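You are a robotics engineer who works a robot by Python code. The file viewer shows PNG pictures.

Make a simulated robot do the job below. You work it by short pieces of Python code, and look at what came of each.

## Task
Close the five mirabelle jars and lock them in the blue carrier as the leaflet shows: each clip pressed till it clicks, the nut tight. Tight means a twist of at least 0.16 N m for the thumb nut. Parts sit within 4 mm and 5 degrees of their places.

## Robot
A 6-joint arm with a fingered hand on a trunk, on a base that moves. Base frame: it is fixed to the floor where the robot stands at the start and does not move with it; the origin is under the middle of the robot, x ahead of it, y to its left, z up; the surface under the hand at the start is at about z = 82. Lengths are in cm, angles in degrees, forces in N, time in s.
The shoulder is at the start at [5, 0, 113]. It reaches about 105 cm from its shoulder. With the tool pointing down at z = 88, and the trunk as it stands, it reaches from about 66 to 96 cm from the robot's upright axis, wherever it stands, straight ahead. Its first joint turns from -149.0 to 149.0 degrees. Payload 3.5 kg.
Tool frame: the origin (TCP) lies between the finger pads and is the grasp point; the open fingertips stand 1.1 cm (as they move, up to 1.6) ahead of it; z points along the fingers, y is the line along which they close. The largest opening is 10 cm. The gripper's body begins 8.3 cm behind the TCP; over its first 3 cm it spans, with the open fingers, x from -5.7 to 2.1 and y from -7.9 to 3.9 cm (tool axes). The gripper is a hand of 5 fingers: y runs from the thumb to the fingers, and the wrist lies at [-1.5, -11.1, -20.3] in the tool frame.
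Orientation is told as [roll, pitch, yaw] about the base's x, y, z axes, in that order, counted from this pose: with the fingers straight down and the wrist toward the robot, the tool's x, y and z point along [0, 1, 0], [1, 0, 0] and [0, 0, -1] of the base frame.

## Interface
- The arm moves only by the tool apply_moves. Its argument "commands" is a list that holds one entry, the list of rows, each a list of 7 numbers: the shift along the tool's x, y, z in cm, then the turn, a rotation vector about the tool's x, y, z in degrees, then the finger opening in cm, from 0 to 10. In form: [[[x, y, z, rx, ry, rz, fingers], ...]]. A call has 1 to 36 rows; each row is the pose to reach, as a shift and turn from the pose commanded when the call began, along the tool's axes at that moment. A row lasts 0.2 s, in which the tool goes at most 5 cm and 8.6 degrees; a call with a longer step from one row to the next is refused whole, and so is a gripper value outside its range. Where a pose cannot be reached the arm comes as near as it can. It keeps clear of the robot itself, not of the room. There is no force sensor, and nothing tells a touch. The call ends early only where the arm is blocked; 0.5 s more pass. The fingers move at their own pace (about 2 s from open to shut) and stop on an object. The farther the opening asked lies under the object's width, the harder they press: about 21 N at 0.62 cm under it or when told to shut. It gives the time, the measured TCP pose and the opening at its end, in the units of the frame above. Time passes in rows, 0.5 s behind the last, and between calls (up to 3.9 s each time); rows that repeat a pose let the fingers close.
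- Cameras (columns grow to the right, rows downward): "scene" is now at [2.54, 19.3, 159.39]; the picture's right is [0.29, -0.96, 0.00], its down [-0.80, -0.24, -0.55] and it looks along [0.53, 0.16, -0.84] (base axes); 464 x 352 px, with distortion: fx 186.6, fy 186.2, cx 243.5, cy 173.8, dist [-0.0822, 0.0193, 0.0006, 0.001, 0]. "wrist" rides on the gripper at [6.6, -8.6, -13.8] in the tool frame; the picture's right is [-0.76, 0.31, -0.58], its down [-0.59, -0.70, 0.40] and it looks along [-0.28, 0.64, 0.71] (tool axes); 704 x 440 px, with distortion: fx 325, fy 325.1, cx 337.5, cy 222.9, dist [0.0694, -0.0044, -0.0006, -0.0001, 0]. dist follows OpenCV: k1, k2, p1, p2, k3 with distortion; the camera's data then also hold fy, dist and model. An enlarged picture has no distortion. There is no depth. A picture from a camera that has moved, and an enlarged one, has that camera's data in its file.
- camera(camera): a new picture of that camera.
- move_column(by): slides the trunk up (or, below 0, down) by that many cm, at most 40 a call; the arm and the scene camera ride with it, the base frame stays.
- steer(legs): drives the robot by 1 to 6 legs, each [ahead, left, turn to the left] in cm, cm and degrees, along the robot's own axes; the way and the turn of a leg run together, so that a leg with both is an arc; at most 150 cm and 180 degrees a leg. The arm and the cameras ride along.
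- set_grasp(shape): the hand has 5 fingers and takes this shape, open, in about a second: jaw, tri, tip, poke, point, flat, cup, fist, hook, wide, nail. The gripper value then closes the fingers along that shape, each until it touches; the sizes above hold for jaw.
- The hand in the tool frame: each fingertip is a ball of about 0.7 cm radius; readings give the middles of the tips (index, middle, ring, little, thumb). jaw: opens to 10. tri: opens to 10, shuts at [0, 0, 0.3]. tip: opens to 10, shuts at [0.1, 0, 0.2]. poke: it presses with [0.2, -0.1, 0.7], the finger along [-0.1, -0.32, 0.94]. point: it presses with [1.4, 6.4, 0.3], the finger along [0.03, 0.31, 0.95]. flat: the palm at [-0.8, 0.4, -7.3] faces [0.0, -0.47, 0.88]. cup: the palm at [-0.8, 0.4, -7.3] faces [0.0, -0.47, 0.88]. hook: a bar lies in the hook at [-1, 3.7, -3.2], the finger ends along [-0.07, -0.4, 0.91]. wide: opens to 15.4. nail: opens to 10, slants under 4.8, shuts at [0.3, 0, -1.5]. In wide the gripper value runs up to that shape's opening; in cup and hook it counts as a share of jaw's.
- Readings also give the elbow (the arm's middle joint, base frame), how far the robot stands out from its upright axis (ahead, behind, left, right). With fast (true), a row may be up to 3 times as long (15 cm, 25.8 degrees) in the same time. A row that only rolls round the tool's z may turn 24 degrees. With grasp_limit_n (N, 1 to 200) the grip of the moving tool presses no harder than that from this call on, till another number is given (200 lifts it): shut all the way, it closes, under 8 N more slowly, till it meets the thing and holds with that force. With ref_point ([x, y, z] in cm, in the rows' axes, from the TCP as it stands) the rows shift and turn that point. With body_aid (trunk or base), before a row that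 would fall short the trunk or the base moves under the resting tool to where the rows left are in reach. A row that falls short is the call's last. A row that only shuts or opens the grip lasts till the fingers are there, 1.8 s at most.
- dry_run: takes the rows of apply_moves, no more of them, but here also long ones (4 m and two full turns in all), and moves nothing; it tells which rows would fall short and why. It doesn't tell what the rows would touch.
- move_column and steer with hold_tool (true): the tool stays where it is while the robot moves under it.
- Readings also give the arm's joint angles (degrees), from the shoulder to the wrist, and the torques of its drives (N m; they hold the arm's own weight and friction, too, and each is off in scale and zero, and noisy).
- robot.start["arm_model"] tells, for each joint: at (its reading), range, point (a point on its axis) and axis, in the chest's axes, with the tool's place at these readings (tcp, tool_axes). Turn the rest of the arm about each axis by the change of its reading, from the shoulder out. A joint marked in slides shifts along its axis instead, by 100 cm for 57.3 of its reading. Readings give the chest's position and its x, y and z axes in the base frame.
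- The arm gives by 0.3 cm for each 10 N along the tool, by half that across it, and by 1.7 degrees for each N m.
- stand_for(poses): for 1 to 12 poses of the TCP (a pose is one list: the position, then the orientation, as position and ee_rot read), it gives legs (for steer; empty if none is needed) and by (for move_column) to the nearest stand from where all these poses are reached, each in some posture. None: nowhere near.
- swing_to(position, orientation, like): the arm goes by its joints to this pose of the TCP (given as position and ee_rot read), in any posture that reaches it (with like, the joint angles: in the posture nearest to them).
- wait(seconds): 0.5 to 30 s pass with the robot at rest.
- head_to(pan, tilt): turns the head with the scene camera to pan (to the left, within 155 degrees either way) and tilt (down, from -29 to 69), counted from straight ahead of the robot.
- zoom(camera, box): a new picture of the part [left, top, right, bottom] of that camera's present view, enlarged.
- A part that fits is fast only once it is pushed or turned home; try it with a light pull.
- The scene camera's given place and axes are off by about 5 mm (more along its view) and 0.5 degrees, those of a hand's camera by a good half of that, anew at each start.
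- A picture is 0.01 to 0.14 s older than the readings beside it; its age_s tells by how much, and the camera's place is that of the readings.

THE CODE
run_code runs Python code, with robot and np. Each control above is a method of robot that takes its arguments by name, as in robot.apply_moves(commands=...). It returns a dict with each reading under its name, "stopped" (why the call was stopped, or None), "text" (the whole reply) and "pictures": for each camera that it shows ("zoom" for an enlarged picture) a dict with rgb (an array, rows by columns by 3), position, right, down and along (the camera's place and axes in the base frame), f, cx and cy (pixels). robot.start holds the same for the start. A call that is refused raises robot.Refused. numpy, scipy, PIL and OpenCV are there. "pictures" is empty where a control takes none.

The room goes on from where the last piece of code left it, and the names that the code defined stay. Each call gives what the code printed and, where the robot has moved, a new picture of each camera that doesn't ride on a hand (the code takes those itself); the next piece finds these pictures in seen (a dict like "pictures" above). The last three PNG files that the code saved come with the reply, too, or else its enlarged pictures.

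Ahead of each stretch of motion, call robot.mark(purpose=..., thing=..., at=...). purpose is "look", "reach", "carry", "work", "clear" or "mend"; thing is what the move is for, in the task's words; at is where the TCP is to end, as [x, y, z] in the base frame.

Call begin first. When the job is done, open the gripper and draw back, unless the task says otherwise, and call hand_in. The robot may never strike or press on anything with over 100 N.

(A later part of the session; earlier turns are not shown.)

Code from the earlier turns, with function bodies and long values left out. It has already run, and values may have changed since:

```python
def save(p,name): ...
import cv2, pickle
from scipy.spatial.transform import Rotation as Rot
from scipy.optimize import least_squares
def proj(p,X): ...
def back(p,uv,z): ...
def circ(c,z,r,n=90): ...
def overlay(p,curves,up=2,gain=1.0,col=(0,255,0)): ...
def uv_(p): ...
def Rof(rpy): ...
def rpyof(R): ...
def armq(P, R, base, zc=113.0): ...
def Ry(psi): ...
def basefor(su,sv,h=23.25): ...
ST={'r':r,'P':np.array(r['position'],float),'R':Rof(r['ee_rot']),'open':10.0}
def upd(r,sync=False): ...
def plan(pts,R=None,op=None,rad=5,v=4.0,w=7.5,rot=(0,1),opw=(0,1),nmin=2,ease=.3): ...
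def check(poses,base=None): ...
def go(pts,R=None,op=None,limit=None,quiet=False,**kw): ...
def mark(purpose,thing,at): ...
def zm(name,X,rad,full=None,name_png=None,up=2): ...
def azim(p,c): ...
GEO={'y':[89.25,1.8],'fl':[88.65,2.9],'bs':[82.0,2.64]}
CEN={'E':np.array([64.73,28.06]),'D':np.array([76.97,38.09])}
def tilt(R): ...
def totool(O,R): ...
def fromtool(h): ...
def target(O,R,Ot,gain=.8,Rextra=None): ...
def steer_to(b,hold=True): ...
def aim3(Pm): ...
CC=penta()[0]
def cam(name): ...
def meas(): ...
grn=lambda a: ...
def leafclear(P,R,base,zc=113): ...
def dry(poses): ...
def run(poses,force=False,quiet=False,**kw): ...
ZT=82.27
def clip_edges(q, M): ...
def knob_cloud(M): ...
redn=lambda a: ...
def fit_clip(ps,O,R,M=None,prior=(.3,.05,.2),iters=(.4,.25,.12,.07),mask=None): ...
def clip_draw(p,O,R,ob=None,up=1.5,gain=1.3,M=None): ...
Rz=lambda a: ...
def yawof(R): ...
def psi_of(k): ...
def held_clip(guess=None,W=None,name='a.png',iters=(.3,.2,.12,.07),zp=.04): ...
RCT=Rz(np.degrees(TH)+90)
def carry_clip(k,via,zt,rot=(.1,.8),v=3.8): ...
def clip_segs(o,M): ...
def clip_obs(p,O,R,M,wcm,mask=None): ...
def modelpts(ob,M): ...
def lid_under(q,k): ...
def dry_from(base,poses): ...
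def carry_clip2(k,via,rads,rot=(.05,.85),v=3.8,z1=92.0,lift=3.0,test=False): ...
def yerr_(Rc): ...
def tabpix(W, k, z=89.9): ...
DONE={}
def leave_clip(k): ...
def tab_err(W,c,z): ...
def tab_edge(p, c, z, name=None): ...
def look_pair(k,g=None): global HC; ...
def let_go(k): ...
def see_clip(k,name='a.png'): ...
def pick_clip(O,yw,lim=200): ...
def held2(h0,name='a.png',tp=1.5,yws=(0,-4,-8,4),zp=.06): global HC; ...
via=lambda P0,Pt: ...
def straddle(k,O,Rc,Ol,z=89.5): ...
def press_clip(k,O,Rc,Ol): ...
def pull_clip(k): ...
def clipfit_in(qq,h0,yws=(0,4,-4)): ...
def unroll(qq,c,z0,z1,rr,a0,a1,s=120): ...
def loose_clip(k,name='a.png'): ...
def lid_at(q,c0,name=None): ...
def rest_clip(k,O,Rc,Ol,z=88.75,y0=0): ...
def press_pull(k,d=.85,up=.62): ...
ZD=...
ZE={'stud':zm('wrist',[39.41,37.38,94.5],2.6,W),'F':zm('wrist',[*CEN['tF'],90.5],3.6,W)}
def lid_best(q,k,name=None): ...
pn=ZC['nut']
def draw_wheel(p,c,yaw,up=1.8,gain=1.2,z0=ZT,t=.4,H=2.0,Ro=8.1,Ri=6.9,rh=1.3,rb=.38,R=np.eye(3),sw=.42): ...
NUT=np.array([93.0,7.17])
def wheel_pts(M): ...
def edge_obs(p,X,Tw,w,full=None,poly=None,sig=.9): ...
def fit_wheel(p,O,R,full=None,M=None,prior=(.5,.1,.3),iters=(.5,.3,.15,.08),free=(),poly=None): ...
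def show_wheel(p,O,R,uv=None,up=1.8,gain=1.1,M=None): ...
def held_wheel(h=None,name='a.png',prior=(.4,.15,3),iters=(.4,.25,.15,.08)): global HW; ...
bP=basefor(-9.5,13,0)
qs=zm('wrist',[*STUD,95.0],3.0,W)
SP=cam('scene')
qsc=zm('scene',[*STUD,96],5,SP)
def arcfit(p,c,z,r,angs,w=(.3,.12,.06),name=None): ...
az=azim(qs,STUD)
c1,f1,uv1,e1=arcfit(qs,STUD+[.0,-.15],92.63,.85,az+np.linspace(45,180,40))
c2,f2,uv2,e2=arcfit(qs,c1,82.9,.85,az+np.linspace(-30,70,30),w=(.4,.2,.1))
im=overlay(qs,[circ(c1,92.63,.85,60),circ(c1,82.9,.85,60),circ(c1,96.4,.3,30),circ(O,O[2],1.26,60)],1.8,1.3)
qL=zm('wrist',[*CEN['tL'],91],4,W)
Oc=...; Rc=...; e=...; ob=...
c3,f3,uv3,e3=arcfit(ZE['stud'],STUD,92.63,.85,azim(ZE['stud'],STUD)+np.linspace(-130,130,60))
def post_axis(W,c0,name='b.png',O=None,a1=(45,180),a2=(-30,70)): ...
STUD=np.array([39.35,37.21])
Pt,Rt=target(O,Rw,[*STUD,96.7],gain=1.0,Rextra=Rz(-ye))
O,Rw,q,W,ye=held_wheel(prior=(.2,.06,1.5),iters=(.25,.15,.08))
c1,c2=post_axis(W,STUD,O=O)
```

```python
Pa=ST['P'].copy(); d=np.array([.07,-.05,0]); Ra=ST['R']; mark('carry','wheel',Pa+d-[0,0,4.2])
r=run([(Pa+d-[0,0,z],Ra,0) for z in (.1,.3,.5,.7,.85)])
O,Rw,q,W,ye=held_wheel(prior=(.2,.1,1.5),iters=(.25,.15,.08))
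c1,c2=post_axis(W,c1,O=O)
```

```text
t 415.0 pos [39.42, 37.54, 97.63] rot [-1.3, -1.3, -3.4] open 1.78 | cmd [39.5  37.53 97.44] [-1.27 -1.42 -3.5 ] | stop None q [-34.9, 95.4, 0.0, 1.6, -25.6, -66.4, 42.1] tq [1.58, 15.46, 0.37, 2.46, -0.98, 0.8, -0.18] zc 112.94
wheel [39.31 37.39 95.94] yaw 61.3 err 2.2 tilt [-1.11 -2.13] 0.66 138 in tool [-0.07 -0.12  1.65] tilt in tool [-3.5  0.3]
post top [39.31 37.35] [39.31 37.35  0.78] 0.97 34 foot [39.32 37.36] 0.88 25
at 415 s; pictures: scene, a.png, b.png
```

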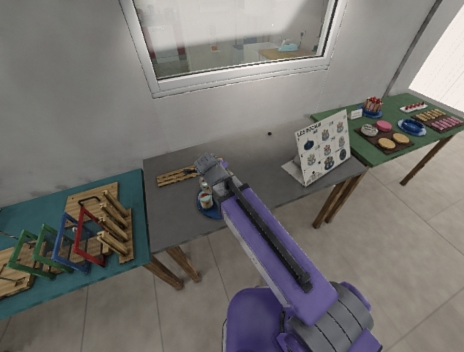

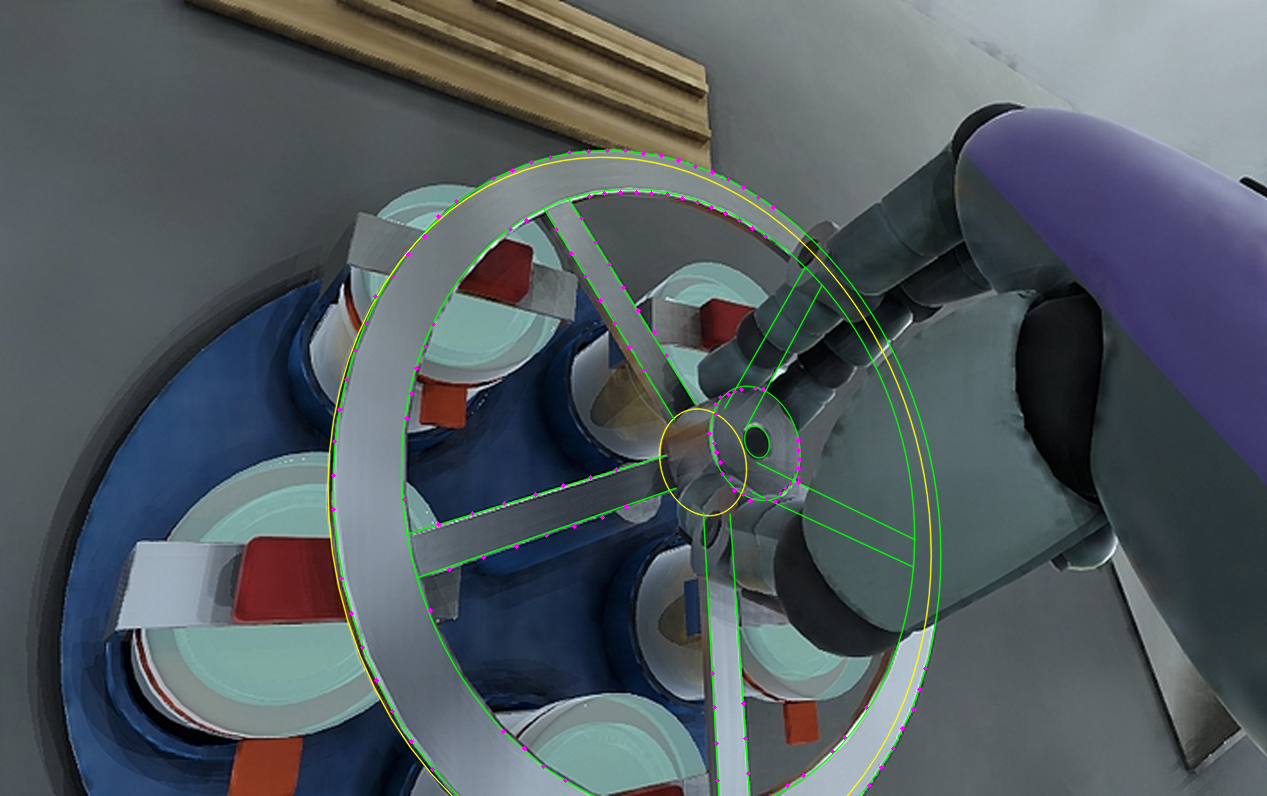

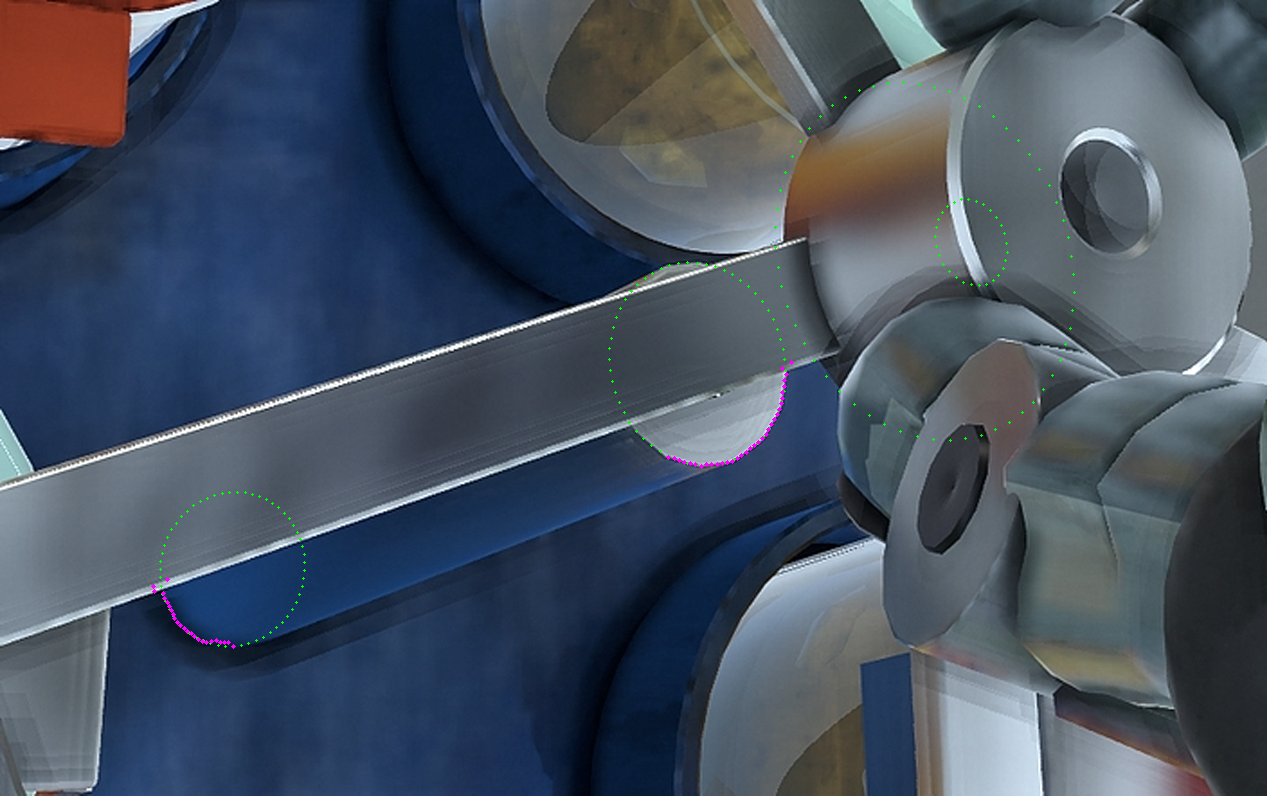

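```python
Pa=ST['P'].copy(); d=np.array([.02,.09,0]); Pt=Pa+d-[0,0,O[2]-93.05]; mark('carry','wheel',Pt-[0,0,.4])
r=run(plan([Pa+d-[0,0,.15],Pt],Rz(-1.0)@ST['R'],v=.5,rad=.1,ease=.2))
O,Rw,q,W,ye=held_wheel(prior=(.2,.1,2.5),iters=(.3,.15,.08))
```

```text
t 416.8 pos [39.56, 37.6, 94.62] rot [-1.4, -1.6, -4.5] open 1.84 | cmd [39.52 37.62 94.55] [-1.27 -1.42 -4.5 ] | stop None q [-35.3, 92.0, 0.0, 1.6, -27.3, -63.8, 45.2] tq [1.15, 15.77, 0.1, 0.63, -1.02, 0.86, -0.13] zc 112.94
wheel [39.49 37.42 92.92] yaw 58.9 err -0.2 tilt [-1.47 -1.19] 0.64 140 in tool [-0.1  -0.15  1.65] tilt in tool [-2.7  0.2]
at 417 s; pictures: scene, a.png
```

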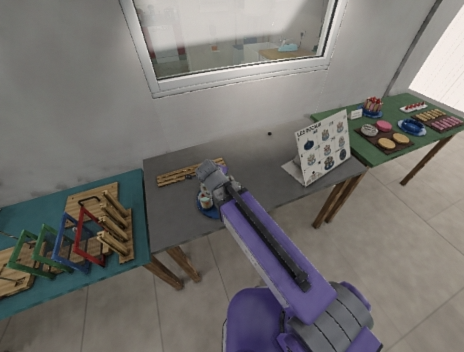

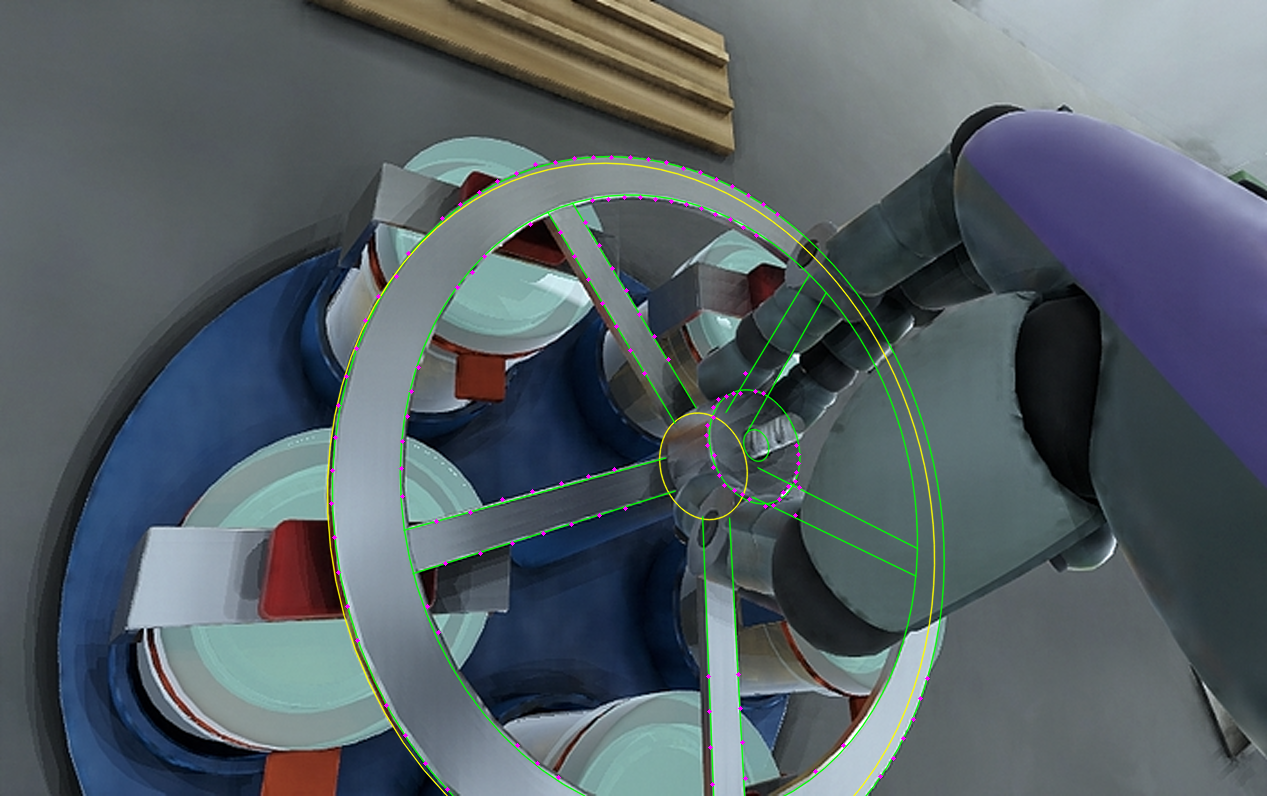

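```python
Pt,Rt=target(O,Rw,[O[0],O[1],92.38],gain=.7); mark('carry','wheel',Pt)
r=run(plan([Pt],Rt,v=.2,ease=0,rot=(0,.6)))
O,Rw,q,W,ye=held_wheel(prior=(.2,.1,2.5),iters=(.3,.15,.08))
```

```text
t 417.7 pos [39.49, 37.62, 94.42] rot [-2.1, -0.8, -4.4] open 1.85 | cmd [39.55 37.65 94.01] [-2.17 -0.46 -4.48] | stop None q [-35.3, 91.9, 0.0, 1.9, -27.0, -64.7, 44.6] tq [-0.29, 11.73, -0.7, -1.42, -0.27, -0.19, -0.17] zc 112.95
wheel [39.37 37.48 92.72] yaw 58.6 err -0.5 tilt [-0.08  0.32] 0.71 134 in tool [-0.08 -0.13  1.63] tilt in tool [-1.8  0.6]
at 418 s; pictures: scene, a.png
```

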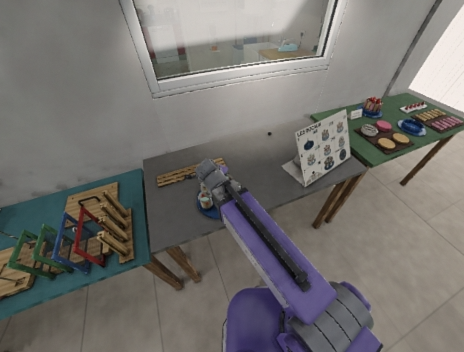

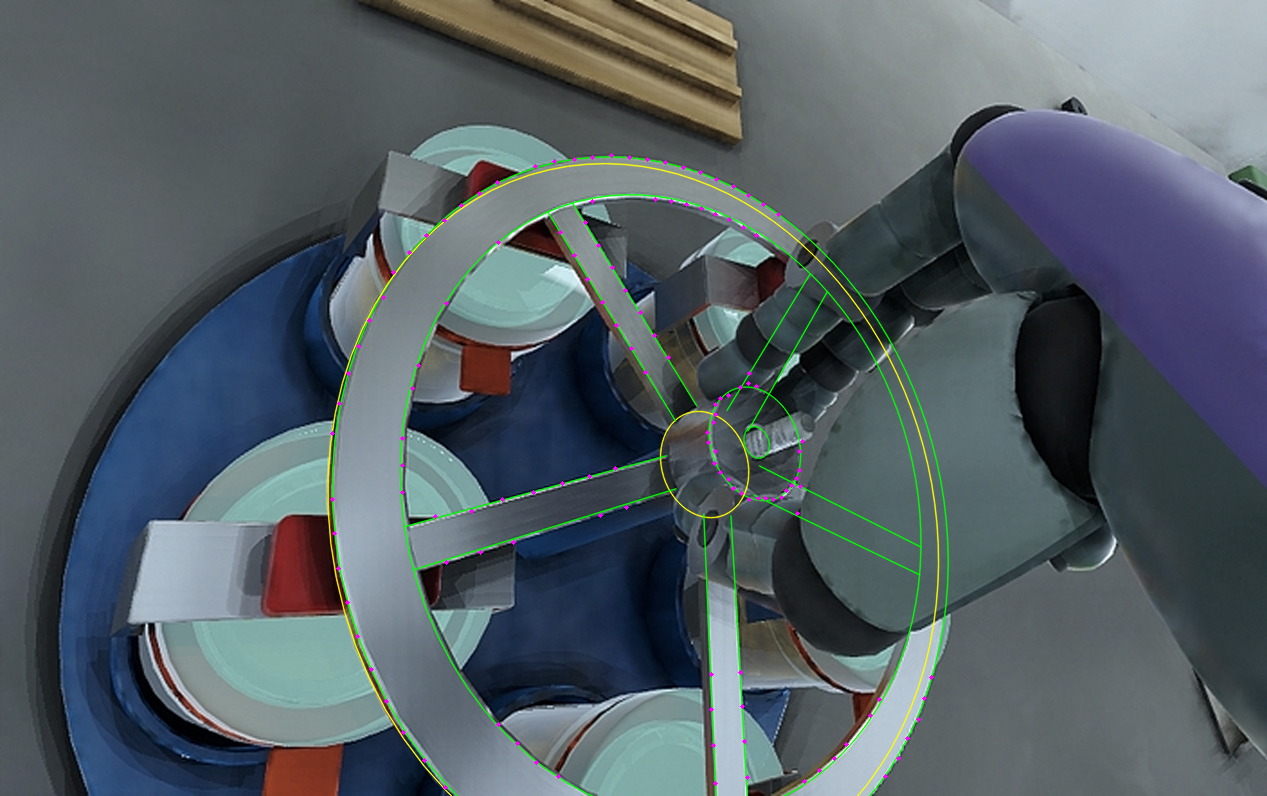

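```python
Pa=ST['P']+[0,0,.3]; mark('clear','wheel',Pa+[0,0,5])
r=run([(Pa,ST['R'],0),(Pa,ST['R'],4.2)])
Ow2,Rw2=O.copy(),Rw.copy()
Pu=Pa+[0,0,99.4-Pa[2]]; r=go([Pu],v=2.2)
O,Rw,q,W,ye=held_wheel(totool(Ow2,Rw2),prior=(.3,.1,1))
WHEEL=(O.copy(),Rw.copy()); ZN={'W':W,'stud':zm('wrist',[*O[:2],95.3],2.0,W)}
save(overlay(ZN['stud'],[circ(O,O[2]+1.97,1.26,60),circ(O,96.4,.21,30)],1.5,1.2),'b.png')
```

```text
t 419.6 pos [39.49, 37.57, 94.48] rot [-2.1, -0.7, -4.4] open 3.83 | cmd [39.55 37.65 94.31] [-2.17 -0.46 -4.48] | stop None q [-35.3, 92.0, 0.0, 1.8, -27.0, -64.8, 44.6] tq [0.26, 14.79, -0.15, 0.19, -0.51, 0.62, -0.11] zc 112.94
t 420.8 pos [39.53, 37.62, 99.64] rot [-2.1, -0.7, -4.4] open 3.83 | cmd [39.55 37.65 99.4 ] [-2.17 -0.46 -4.48] | stop None q [-35.2, 97.7, 0.0, 2.1, -25.9, -69.9, 41.8] tq [-0.03, 14.68, -0.51, 3.84, -0.51, 0.5, -0.17] zc 112.94
wheel [39.46 37.29 92.98] yaw 58.8 err -0.3 tilt [-0.07 -0.68] 0.61 188 in tool [ 0.04 -0.17  6.7 ] tilt in tool [-2.8  0.6]
at 421 s; pictures: scene, a.png, b.png
```

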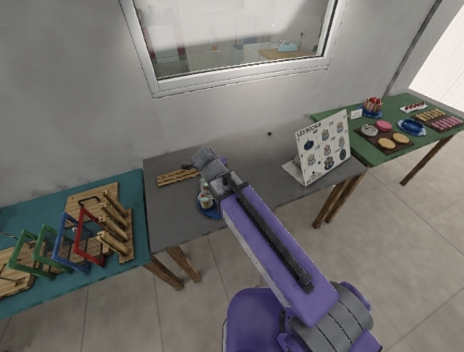

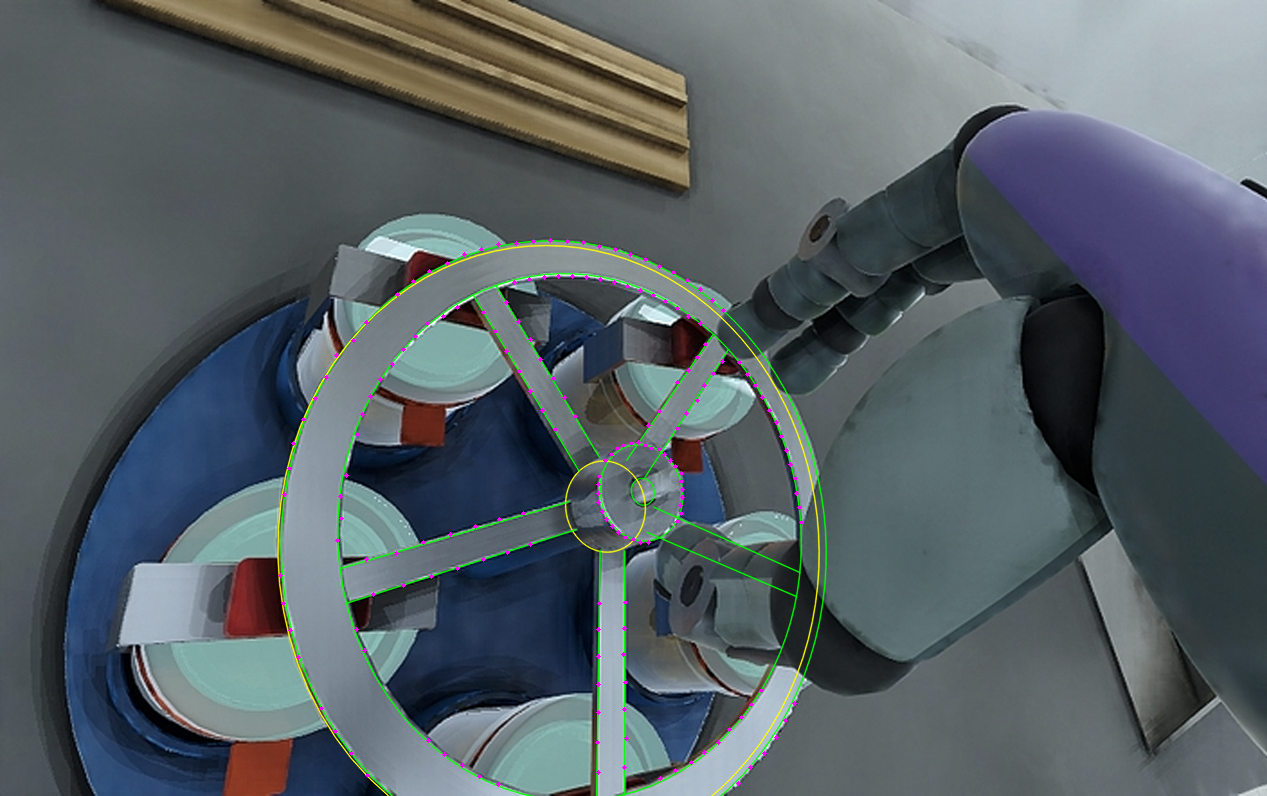

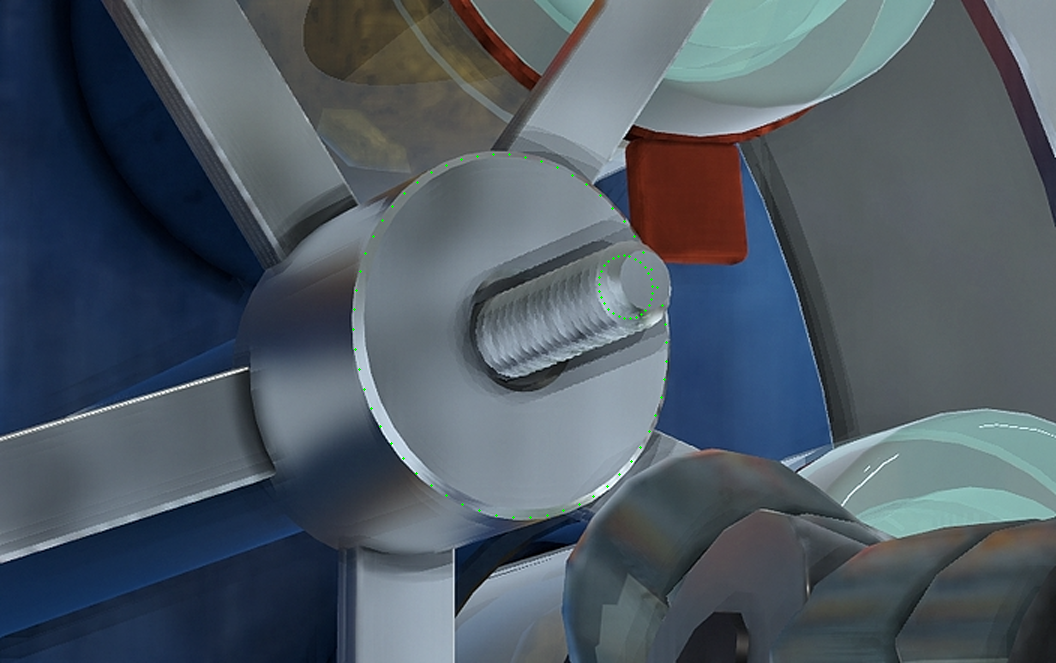

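```python
bN=basefor(9.3,13,0); Pn=np.r_[NUT,ZT+1.3]; Rt=Ry(-45); Ph=Pn+[0,0,3.0]
print(np.round(armq(Pn,Rt,bN),1),leafclear(Pn,Rt,bN))
mark('reach','thumb nut',Pn); r=steer_to(bN,hold=False); ST['open']=4.2
Pa=ST['P'].copy()
v2=Pa+(Ph-Pa)*.5; v2[2]=93.5
ps=plan([v2,Ph+[-1.0,1.6,1.6],Ph],Rt,4.2,rad=[8,2],rot=(0,.8),v=4.2,ease=.25)
cl=np.array([leafclear(p[0],p[1],ST['r']['robot x, y, heading']) for p in ps])
print(len(ps),check(ps),cl[:,0].min()); assert cl[:,0].min()>7.3
r=run(ps)
W=cam('wrist'); qn=zm('wrist',[*NUT,83.2],2.2,W); save(overlay(qn,[circ(NUT,ZT+1.45,1.28,60)],1.8,1.5),'a.png')
SN=cam('scene'); ZN['car']=zm('scene',[*CC[:2],92],10,SN); ZN['hub']=zm('scene',[*CC[:2],95],3,SN); save(overlay(ZN['car'],[],2.2,1.2),'b.png')
```

```text
[ 79.4 -48.6 -14.3  24. ] (np.float64(10.969821464683324), np.float64(24.933050555872285))
t: 422.6
position: [56.89, 44.98, 99.73]
ee_rot: [-2.1, -0.7, -4.4]
opening: 3.83
shape: tri
fingertips: [[0.89, 2.87, 0.38], [-0.75, 2.78, 0.42], [-2.3, -1.68, -4.08], [-3.33, -1.56, -4.91], [0.03, -2.85, 0.38]]
joint angles: [-35.3, 97.7, 0.0, 2.1, -25.9, -69.9, 41.8]
joint torques: [0.11, 14.04, 0.27, 3.66, -0.5, 0.55, -0.08]
elbow: [37.42, 39.17, 118.61]
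trunk travel left (down, up): [-62.5, 8.5]
robot x, y, heading: [-1.38, 15.3, -0.2]
stands out: [64.2, 32.8, 39.5, 31.4]
chest position: [-1.34, 15.62, 112.96]
chest axes: [[1.0, -0.0021, -0.0006], [0.0021, 1.0, -0.0014], [0.0006, 0.0014, 1.0]]
head pan, tilt: [0.1, 48.0]
17 (np.True_, array([ 52.13, -69.64, -25.98,  23.57]), array([ 78.99, -50.78, -13.97,  41.83])) 10.706291809117777
t 427.0 pos [93.14, 7.25, 86.2] rot [0.1, 0.2, -21.9] open 3.83 | cmd [93.    7.17 86.57] [  0.    0.  -21.9] | stop None q [3.9, 85.5, 0.0, 17.7, -13.7, -50.8, 23.2] tq [-0.65, 22.49, 0.25, -2.62, -0.16, 0.7, -0.12] zc 112.94
at 427 s; pictures: scene, a.png, b.png
```

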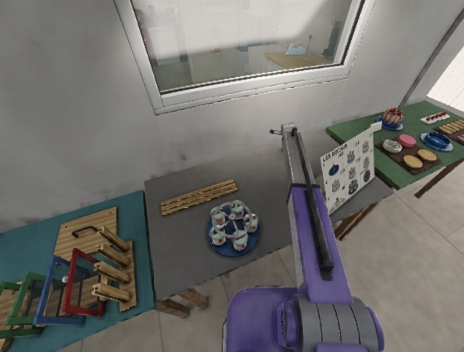

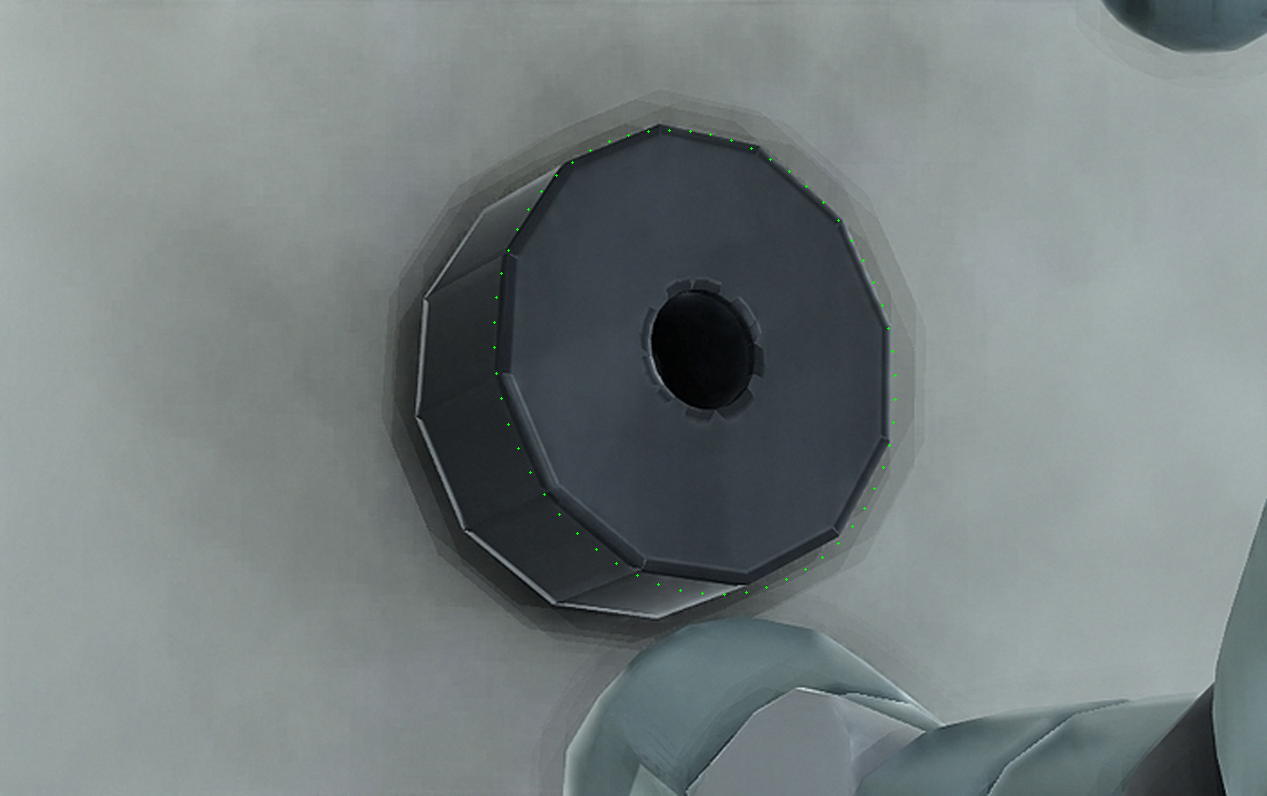

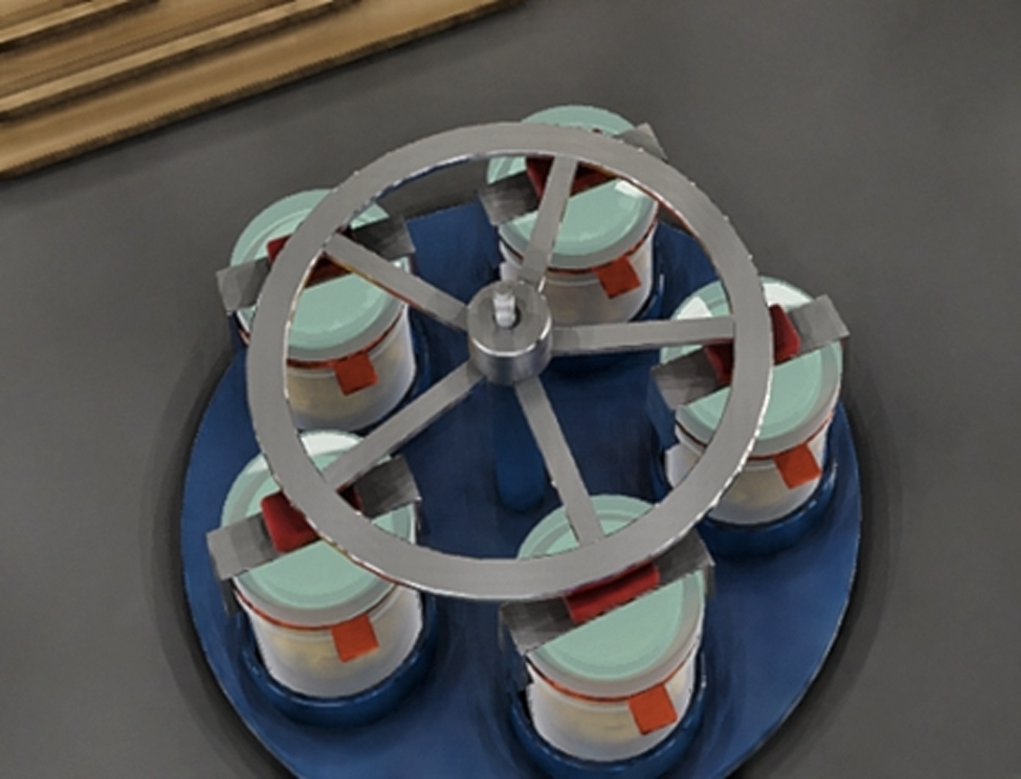

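```python
top=np.array([(660,124),(759,147),(840,219),(889,326),(889,441),(838,534),(747,584),(640,568),(548,490),(501,373),(508,251),(567,162)],float)
bot=np.array([(484,209),(425,298),(417,417),(466,531),(556,604),(658,618)],float); bi=[11,10,9,8,7,6]
top2=np.array([(610,207),(695,236),(773,297),(828,372),(844,444),(816,497),(751,514),(666,487),(582,424),(524,344),(508,271),(541,218)],float)
bot2=np.array([(752,586),(692,602),(606,581),(521,522),(465,443),(454,368)],float); bi2=[5,6,7,8,9,10]
un=lambda a:(a+.5)/1.8-.5
def ring12(c,yaw,rr,z,sg=-1): a=np.radians(yaw+sg*30*np.arange(12)); return np.c_[c[0]+rr*np.cos(a),c[1]+rr*np.sin(a),np.full(12,z)]
def ang0(p,t): X=back(p,un(t),ZT+1.45); d=X[0]-X.mean(0); return np.degrees(np.arctan2(d[1],d[0]))
def resn(x):
    c,y1,rr,z2,z1,c2,y2,dz=x[:2],x[2],x[3],x[4],x[5],x[6:8],x[8],x[9]
    return np.r_[(proj(qn,ring12(c,y1,rr,z2))-un(top)).ravel(),(proj(qn,ring12(c,y1,rr,z1))[bi]-un(bot)).ravel(),(proj(pn,ring12(c2,y2,rr,z2+dz))-un(top2)).ravel(),(proj(pn,ring12(c2,y2,rr,z1+dz))[bi2]-un(bot2)).ravel(),(c2-c)/.15,dz/.12,(z2-ZT-1.45)/.3]
s=least_squares(resn,[*NUT,ang0(qn,top),1.28,ZT+1.45,ZT+.5,*NUT,ang0(pn,top2),0]); print(np.round(s.x,2),np.round(s.fun[:-4].std(),2)); xn=s.x
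zt=xn[4]+xn[9]
im=overlay(pn,[circ(xn[6:8],zt-h,rr,120) for h,rr in ((1.3,1.0),(1.5,.9))],1.8,3.5); save(im[330:700,380:900].repeat(2,0).repeat(2,1),'a.png')
save(overlay(ZD['nut'],[circ(NUT,ZT,1.0,40)],2.2,2.0)[300:520,380:640].repeat(3,0).repeat(3,1),'b.png')
print(meas()[0],ST['P'])
```

```text
[93.1   7.06 15.68  1.29 83.54 82.56 93.05  7.11 15.69  0.06] 0.63
[93.02  7.14 86.24] [93.    7.17 86.57]
at 427 s; pictures: a.png, b.png
```

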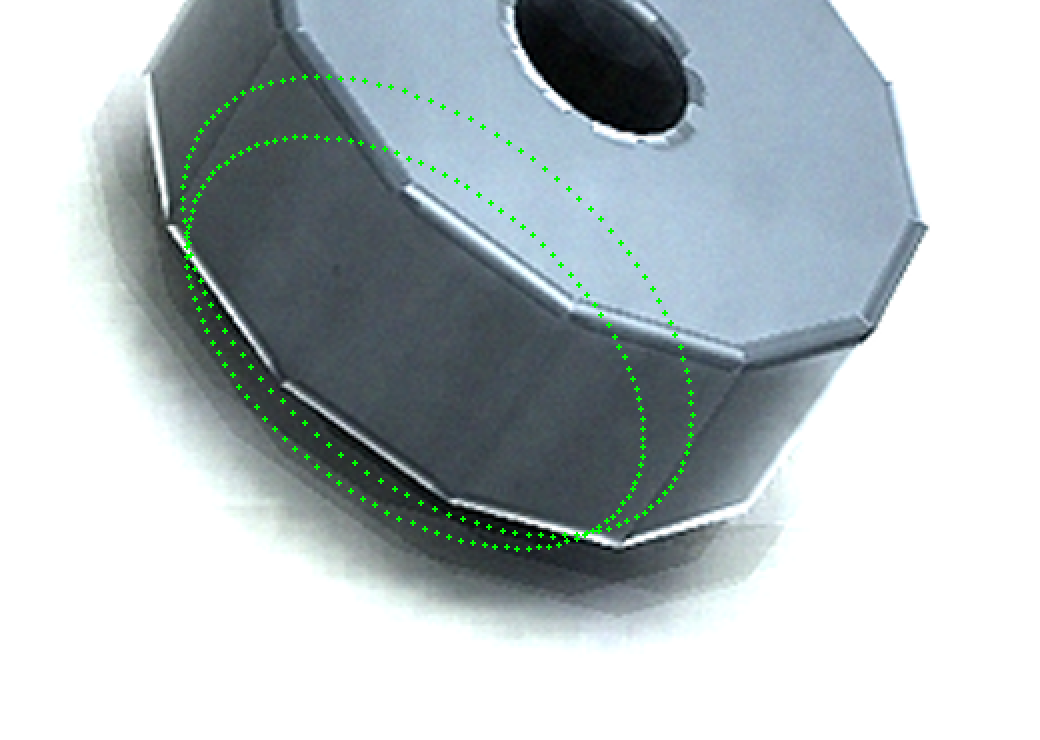

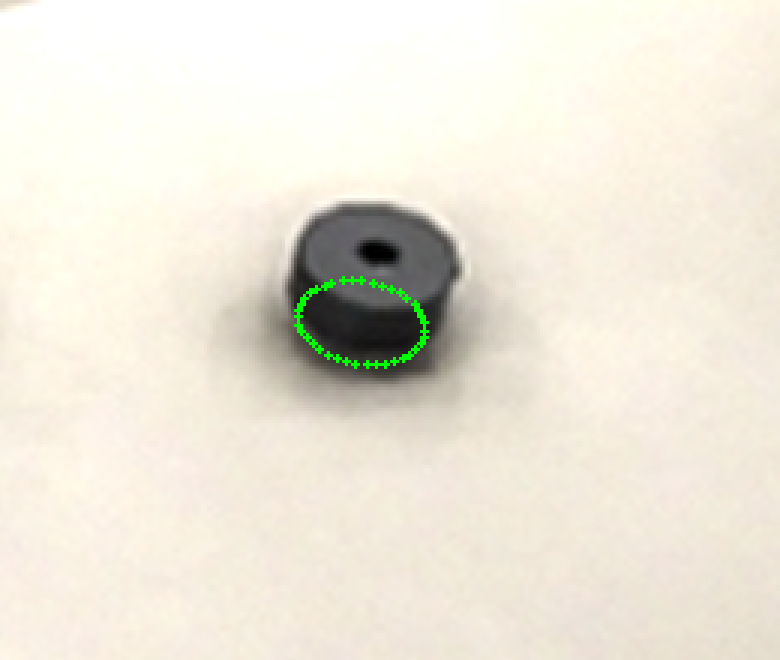

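```python
NM=dict(r=1.29,h=.98,col=.35)
On=np.array([xn[0],xn[1],xn[4]]); Rn=Rz(xn[2])   # origin: middle of the top face
def nut_pts(pcam,O,R):
    P=[];Tn=[]; c=R.T@(pcam-O); cor=ring12((0,0),0,NM['r'],0,1)
    for i in range(12):
        a,b=cor[i],cor[(i+1)%12]; n=(a+b)/2; vis=(c-n)[:2]@n[:2]>0
        for f in (.25,.5,.75):
            P.append(a+(b-a)*f-[0,0,0.02]); Tn.append((b-a)/np.linalg.norm(b-a))
            if vis: P.append(a+(b-a)*f-[0,0,NM['h']]); Tn.append((b-a)/np.linalg.norm(b-a))
    for a in np.radians(np.arange(0,360,20)): P.append([.315*np.cos(a),.315*np.sin(a),-.03]); Tn.append([-np.sin(a),np.cos(a),0])
    return np.array(P),np.array(Tn)
def fit_nut(p,O,R,prior=(.3,.08,2),iters=(.2,.12,.07,.05),keep=None):
    O=np.array(O,float); O0=O.copy(); Ra=R.copy()
    for w in iters:
        P,Tn=nut_pts(p['position'],O,R); uv,N,sc,ok=edge_obs(p,P@R.T+O,Tn@R.T,w,sig=1.3)
        if keep is not None: ok&=keep(P@R.T+O)
        def res(x):
            Rn=R@Rot.from_rotvec(np.radians(x[3:6])).as_matrix(); On=O+x[:3]
            r_=((proj(p,P[ok]@Rn.T+On)-uv[ok])*N[ok]).sum(1)/(sc[ok]*max(.012,w/8))
            return np.concatenate([r_,(On-O0)/np.array([prior[0],prior[0],prior[1]]),(Ra.T@Rn[:,2])[:2]/np.radians(prior[2])])
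        s=least_squares(res,np.zeros(6),loss='cauchy'); O=O+s.x[:3]; R=R@Rot.from_rotvec(np.radians(s.x[3:6])).as_matrix()
    return O,R,uv[ok],(abs(s.fun)<2).mean()
def show_nut(p,O,R,uv=None,up=1.5,gain=1.6,extra=()):
    im=overlay(p,list(extra),up,gain)
    for z in (0,-NM['h']): cv2.polylines(im,[np.int32(((proj(p,ring12((0,0),0,NM['r'],z,1)@R.T+O)+.5)*up-.5)*16)],True,(0,255,0) if z==0 else (255,255,0),1,cv2.LINE_AA,4)
    if uv is not None:
        for u in (uv+.5)*up-.5: cv2.circle(im,(int(round(u[0])),int(round(u[1]))),2,(255,0,255),-1)
    return im
On,Rn,uv,e=fit_nut(qn,On,Rn,prior=(.3,.03,.2)); print(On,yawof(Rn),e,len(uv))
Rt=Rof([0,0,yawof(Rn)-45]); Pm=np.r_[On[:2]-(Rt@np.array([-.03,-.1,0]))[:2],On[2]-.2]; Pt=aim3(Pm)
print(rpyof(Rt),Pt,armq(Pt,Rt,ST['r']['robot x, y, heading']),leafclear(Pt,Rt,ST['r']['robot x, y, heading']))
mark('reach','thumb nut',Pm)
ps=plan([Pt+[0,0,1.5],Pt],Rt,v=1.1,rad=.5,rot=(0,.6)); ps+=[(ps[-1][0],ps[-1][1],ps[-1][2]),(ps[-1][0],ps[-1][1],0.0),(ps[-1][0],ps[-1][1],0.0)]
r=run(ps,grasp_limit_n=10); print(r['fingertips'])
def held_nut(h=None,name='a.png',prior=(.2,.06,2),iters=(.2,.12,.07,.05),rad=2.2,dz=-.5):
    global HN
    W=cam('wrist'); P,R=meas(); q=zm('wrist',P+[0,0,dz],rad,W)
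    O,Rn=fromtool(h or HN); O,Rn,uv,e=fit_nut(q,O,Rn,prior,iters)
    HN=totool(O,Rn)
    print('nut',O,'yaw',round(yawof(Rn),1),'tilt',tilt(Rn),round(e,2),len(uv),'in tool',HN[0],'tilt in tool',np.round(np.degrees(HN[1][:2,2]),1),'yaw in tool',round(yawof(Rn)-rpyof(R)[2],1))
    if name: save(show_nut(q,O,Rn,uv),name)
    return O,Rn,q,W
O,Rn2,q,W=held_nut(totool(On,Rn),prior=(.2,.08,.3))
```

```text
[93.07  7.11 83.64] 15.857303962546775 0.75 67
[  0.     0.   -29.14] [93.15  7.12 83.77] (np.float64(79.79296473449027), np.float64(-51.25745937319967), np.float64(-20.00577333999467), np.float64(34.39135926548884)) (np.float64(11.746946534016699), np.float64(26.095229872689423))
t 429.6 pos [93.13, 7.32, 83.51] rot [0.0, 0.2, -29.2] open 2.03 | cmd [93.15  7.12 83.77] [  0.     0.   -29.14] | stop None q [2.9, 83.5, 0.0, 18.1, -19.8, -51.3, 34.1] tq [0.46, 21.82, -0.41, -3.69, -0.35, 0.81, -0.13] zc 112.94
[[0.93, 1.1, 0.33], [-0.84, 1.35, 0.41], [-2.27, -1.73, -4.37], [-3.22, -1.75, -5.35], [0.17, -1.95, 0.17]]
nut [92.83  7.26 83.75] yaw 16.1 tilt [ 0.96 -0.6 ] 0.78 55 in tool [-0.13 -0.33 -0.19] tilt in tool [-0.   0.9] yaw in tool 45.2
at 430 s; pictures: scene, a.png
```

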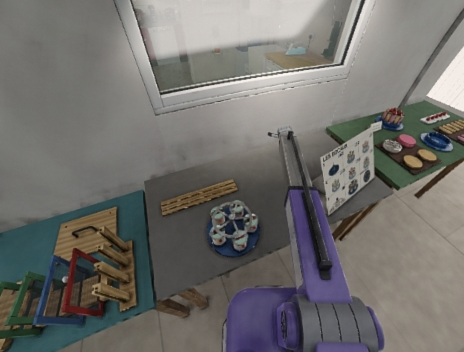

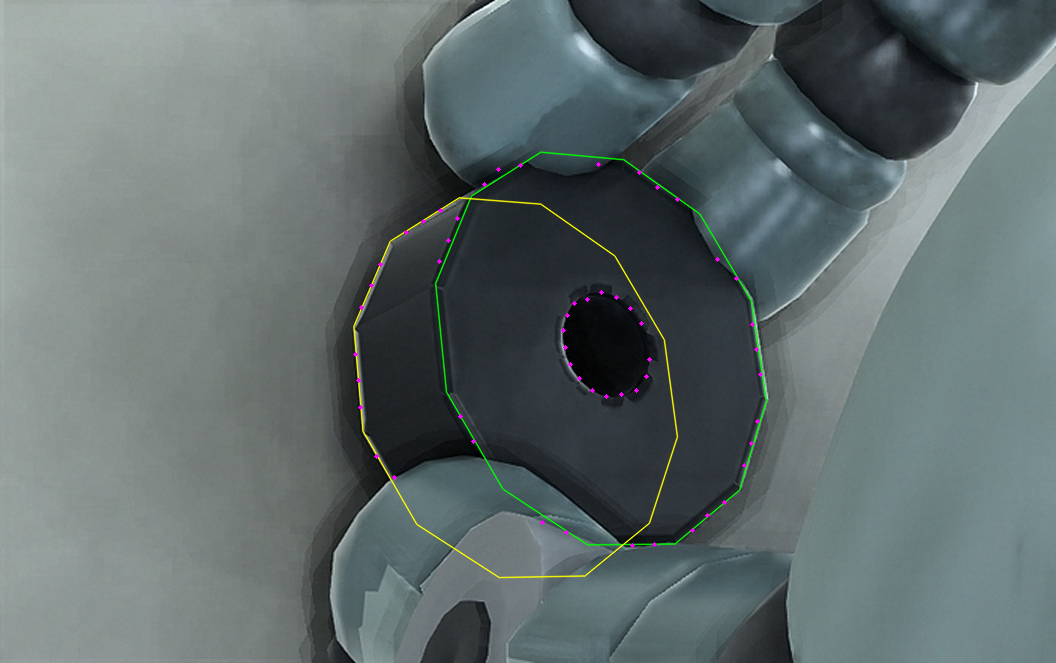

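```python
STUD=np.array([39.42,37.33]); bS=basefor(-10,13,0)
def okyaw(base,dz,z,psis):
    ps=[(np.r_[STUD,z-dz],Ry(p),0) for p in psis]
    t=dry_from(base,ps); return t
for dz in (0,8):
    for z in (97.5,):
        for sg,rngs in ((1,np.arange(20,121,5)),(-1,np.arange(-60,-186,-5))):
            t=okyaw(bS,dz,z,rngs); print(dz,z,sg,t.split('fingertips')[0][:420].replace('\n',' | '))
```

```text
0 97.5 1 would fall short: row 13, 14, 15, 16, 17, 18, 19, 20, 21 (row 13: the arm would meet the robot's body; short by 0.0 cm and 6.0 degrees; another posture of the arm reaches the last pose; with body_aid the robot looks for a place from which the rows are in reach) | 
0 97.5 -1 would fall short: row 13, 14, 15, 16, 17, 18, 19, 20, 21, 22, 23, 24, 25, 26 (row 13: joint 5 at its end (1 is at the shoulder); short by 0.2 cm and 5.0 degrees; no clear posture reaches the last pose from here; it does with the tool turned by [9.0, -29.0, 0.0] degrees about the base axes; with body_aid the robot looks for a place from which the rows are in reach) | 
8 97.5 1 every row is in reach | 
8 97.5 -1 would fall short: row 16, 17, 18, 19, 20, 21, 22, 23, 24, 25, 26 (row 16: joint 5 at its end (1 is at the shoulder); short by 0.3 cm and 6.0 degrees; no clear posture reaches the last pose from here; it does with the base 31.8 cm ahead and -31.8 to the left; it does with the tool turned by [5.0, -14.0, 0.0] degrees about the base axes; with body_aid the robot looks for a place from which the rows are in reach) |
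at 430 s; pictures: scene
```

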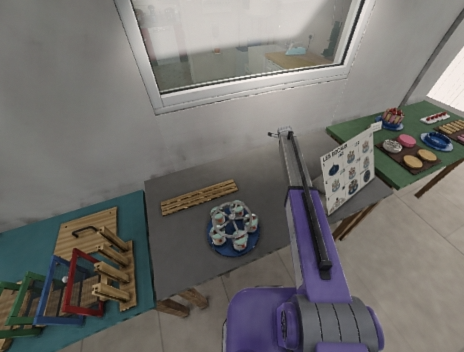

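```python
Pe=np.r_[STUD,97.5]; mark('carry','thumb nut',Pe)
r=robot.move_column(by=8.0); upd(r,True); print(r['text']); ST['open']=0
assert r['opening']>1.4
Pa=ST['P'].copy(); x_,y_,h_=r['robot x, y, heading']; dB=np.array([bS[0]-x_,bS[1]-y_,0])
Rt=Ry(45); Pm=np.r_[STUD,99.6]-dB
ps=plan([Pm+(Pa-Pm)*[.5,.5,.3],Pm],Rt,rad=[8],rot=(.1,.95),v=3.8,ease=.3)
cl=np.array([leafclear(p[0],p[1],r['robot x, y, heading'],r['chest position'][2]) for p in ps])
print(len(ps),check(ps),cl.min(0),'u max',max(uv_(p[0][:2])[0] for p in ps)); assert cl[:,0].min()>7.3
r=run(ps)
O,Rn,q,W=held_nut()
```

```text
t: 431.1
position: [93.03, 7.31, 91.58]
ee_rot: [-0.1, 0.2, -29.2]
opening: 1.54
shape: tri
fingertips: [[0.78, 0.87, 0.3], [-0.84, 1.35, 0.41], [-2.15, -1.89, -5.52], [-3.2, -1.71, -6.31], [0.07, -2.08, 0.37]]
joint angles: [2.9, 83.5, 0.0, 18.1, -19.8, -51.3, 34.2]
joint torques: [0.08, 22.49, 0.1, -3.54, -0.26, 0.55, -0.14]
elbow: [72.31, 11.67, 113.11]
trunk travel left (down, up): [-70.5, 0.5]
robot x, y, heading: [-1.41, 15.29, -0.2]
stands out: [98.9, 32.8, 31.1, 31.4]
chest position: [-1.38, 15.49, 120.87]
chest axes: [[1.0, -0.002, -0.0014], [0.002, 1.0, -0.0006], [0.0014, 0.0006, 1.0]]
head pan, tilt: [0.1, 48.0]
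21 (np.True_, array([ 54.25, -65.99, -21.47, -56.63]), array([ 79.36, -48.83,  30.18,  37.27])) [13.47 22.32] u max 88.25455949789273
t 436.6 pos [57.12, 44.43, 99.56] rot [0.2, 0.0, 68.2] open 1.92 | cmd [57.23 44.59 99.6 ] [ 0.   0.  68.1] | stop None q [-19.5, 89.0, 0.0, 3.4, 30.0, -65.8, -55.6] tq [0.02, 15.03, 0.16, -0.34, 0.67, 0.44, -0.09] zc 120.95
nut [57.09 44.13 99.73] yaw 112.0 tilt [1.18 0.88] 0.8 54 in tool [-0.11 -0.26 -0.16] tilt in tool [-0.6  1.2] yaw in tool 43.8
at 437 s; pictures: scene, a.png
```

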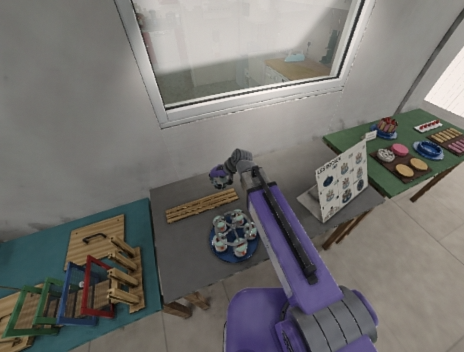

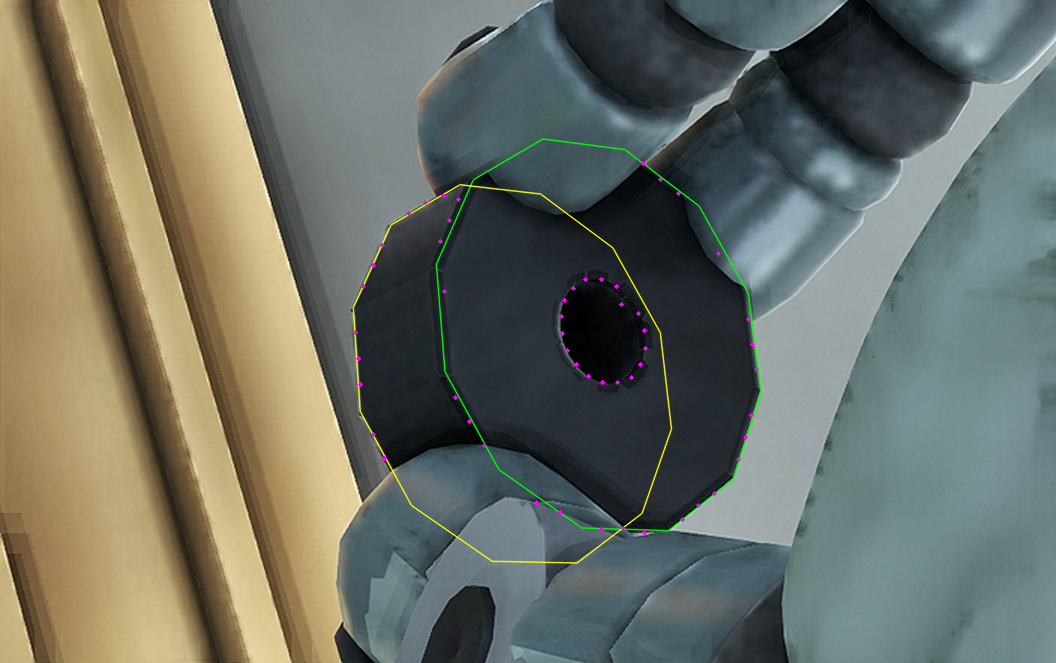

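```python
r=steer_to(bS,hold=False); ST['open']=0
O,Rn,q,W=held_nut(name=None)
qw=zm('wrist',[*STUD,93],8.6,W); Ow,Rw,uv,e,M=fit_wheel(qw,[*STUD,92.7],WHEEL[1],W,prior=(.4,.15,.5),iters=(.4,.25,.15,.08)); print('wheel',Ow,yawof(Rw),tilt(Rw),e,len(uv)); save(show_wheel(qw,Ow,Rw,uv),'a.png')
qs=zm('wrist',[*STUD,97.2],2.9,W); save(show_nut(qs,O,Rn,None,1.8,1.4,[circ(Ow,Ow[2]+1.97,1.26,60),circ(Ow,Ow[2]+3.7,.21,30)]),'b.png')
for sg,rngs in ((1,np.arange(60,171,5)),(-1,np.arange(-90,-171,-5))):
    t=dry([(np.r_[STUD,97.7],Ry(p),0) for p in rngs]); print(sg,t.split('fingertips')[0][:260].replace('\n',' | '))
```

```text
t: 438.4
position: [39.15, 37.12, 99.63]
ee_rot: [-0.2, 0.0, 68.3]
opening: 1.84
shape: tri
fingertips: [[0.79, 0.88, 0.24], [-0.84, 1.35, 0.41], [-2.15, -1.89, -5.52], [-3.2, -1.71, -6.31], [0.01, -2.01, 0.22]]
joint angles: [-19.6, 88.9, 0.0, 3.3, 29.8, -65.5, -55.7]
joint torques: [-0.09, 15.48, -0.1, -0.79, 0.65, 0.43, -0.1]
elbow: [27.0, 23.01, 119.91]
trunk travel left (down, up): [-70.4, 0.6]
robot x, y, heading: [-18.93, 8.01, -0.0]
stands out: [65.1, 33.8, 33.7, 31.0]
chest position: [-19.26, 8.25, 120.92]
chest axes: [[1.0, -0.0003, -0.0005], [0.0003, 1.0, -0.0011], [0.0005, 0.0011, 1.0]]
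head pan, tilt: [0.1, 48.0]
nut [39.34 36.94 99.69] yaw 112.7 tilt [2.94 1.11] 0.8 59 in tool [-0.14 -0.22 -0.14] tilt in tool [-2.5  2.1] yaw in tool 44.3
wheel [39.5  37.36 92.79] 58.84759730330429 [0.29 0.03] 0.7076023391812866 166
1 would fall short: row 18, 19, 20, 21, 22, 23 (row 18: joint 5 at its end (1 is at the shoulder); short by 0.1 cm and 4.0 degrees; no clear posture reaches the last pose from here; it does with the base 31.8 cm ahead and -31.8 to the left; it does with the tool
-1 would fall short: row 10, 11, 12, 13, 14, 15, 16, 17 (row 10: joint 5 at its end (1 is at the shoulder); short by 0.1 cm and 84.0 degrees; no clear posture reaches the last pose from here; it does with the base 0.0 cm ahead and 45.0 to the left; it does with t
at 438 s; pictures: scene, a.png, b.png
```

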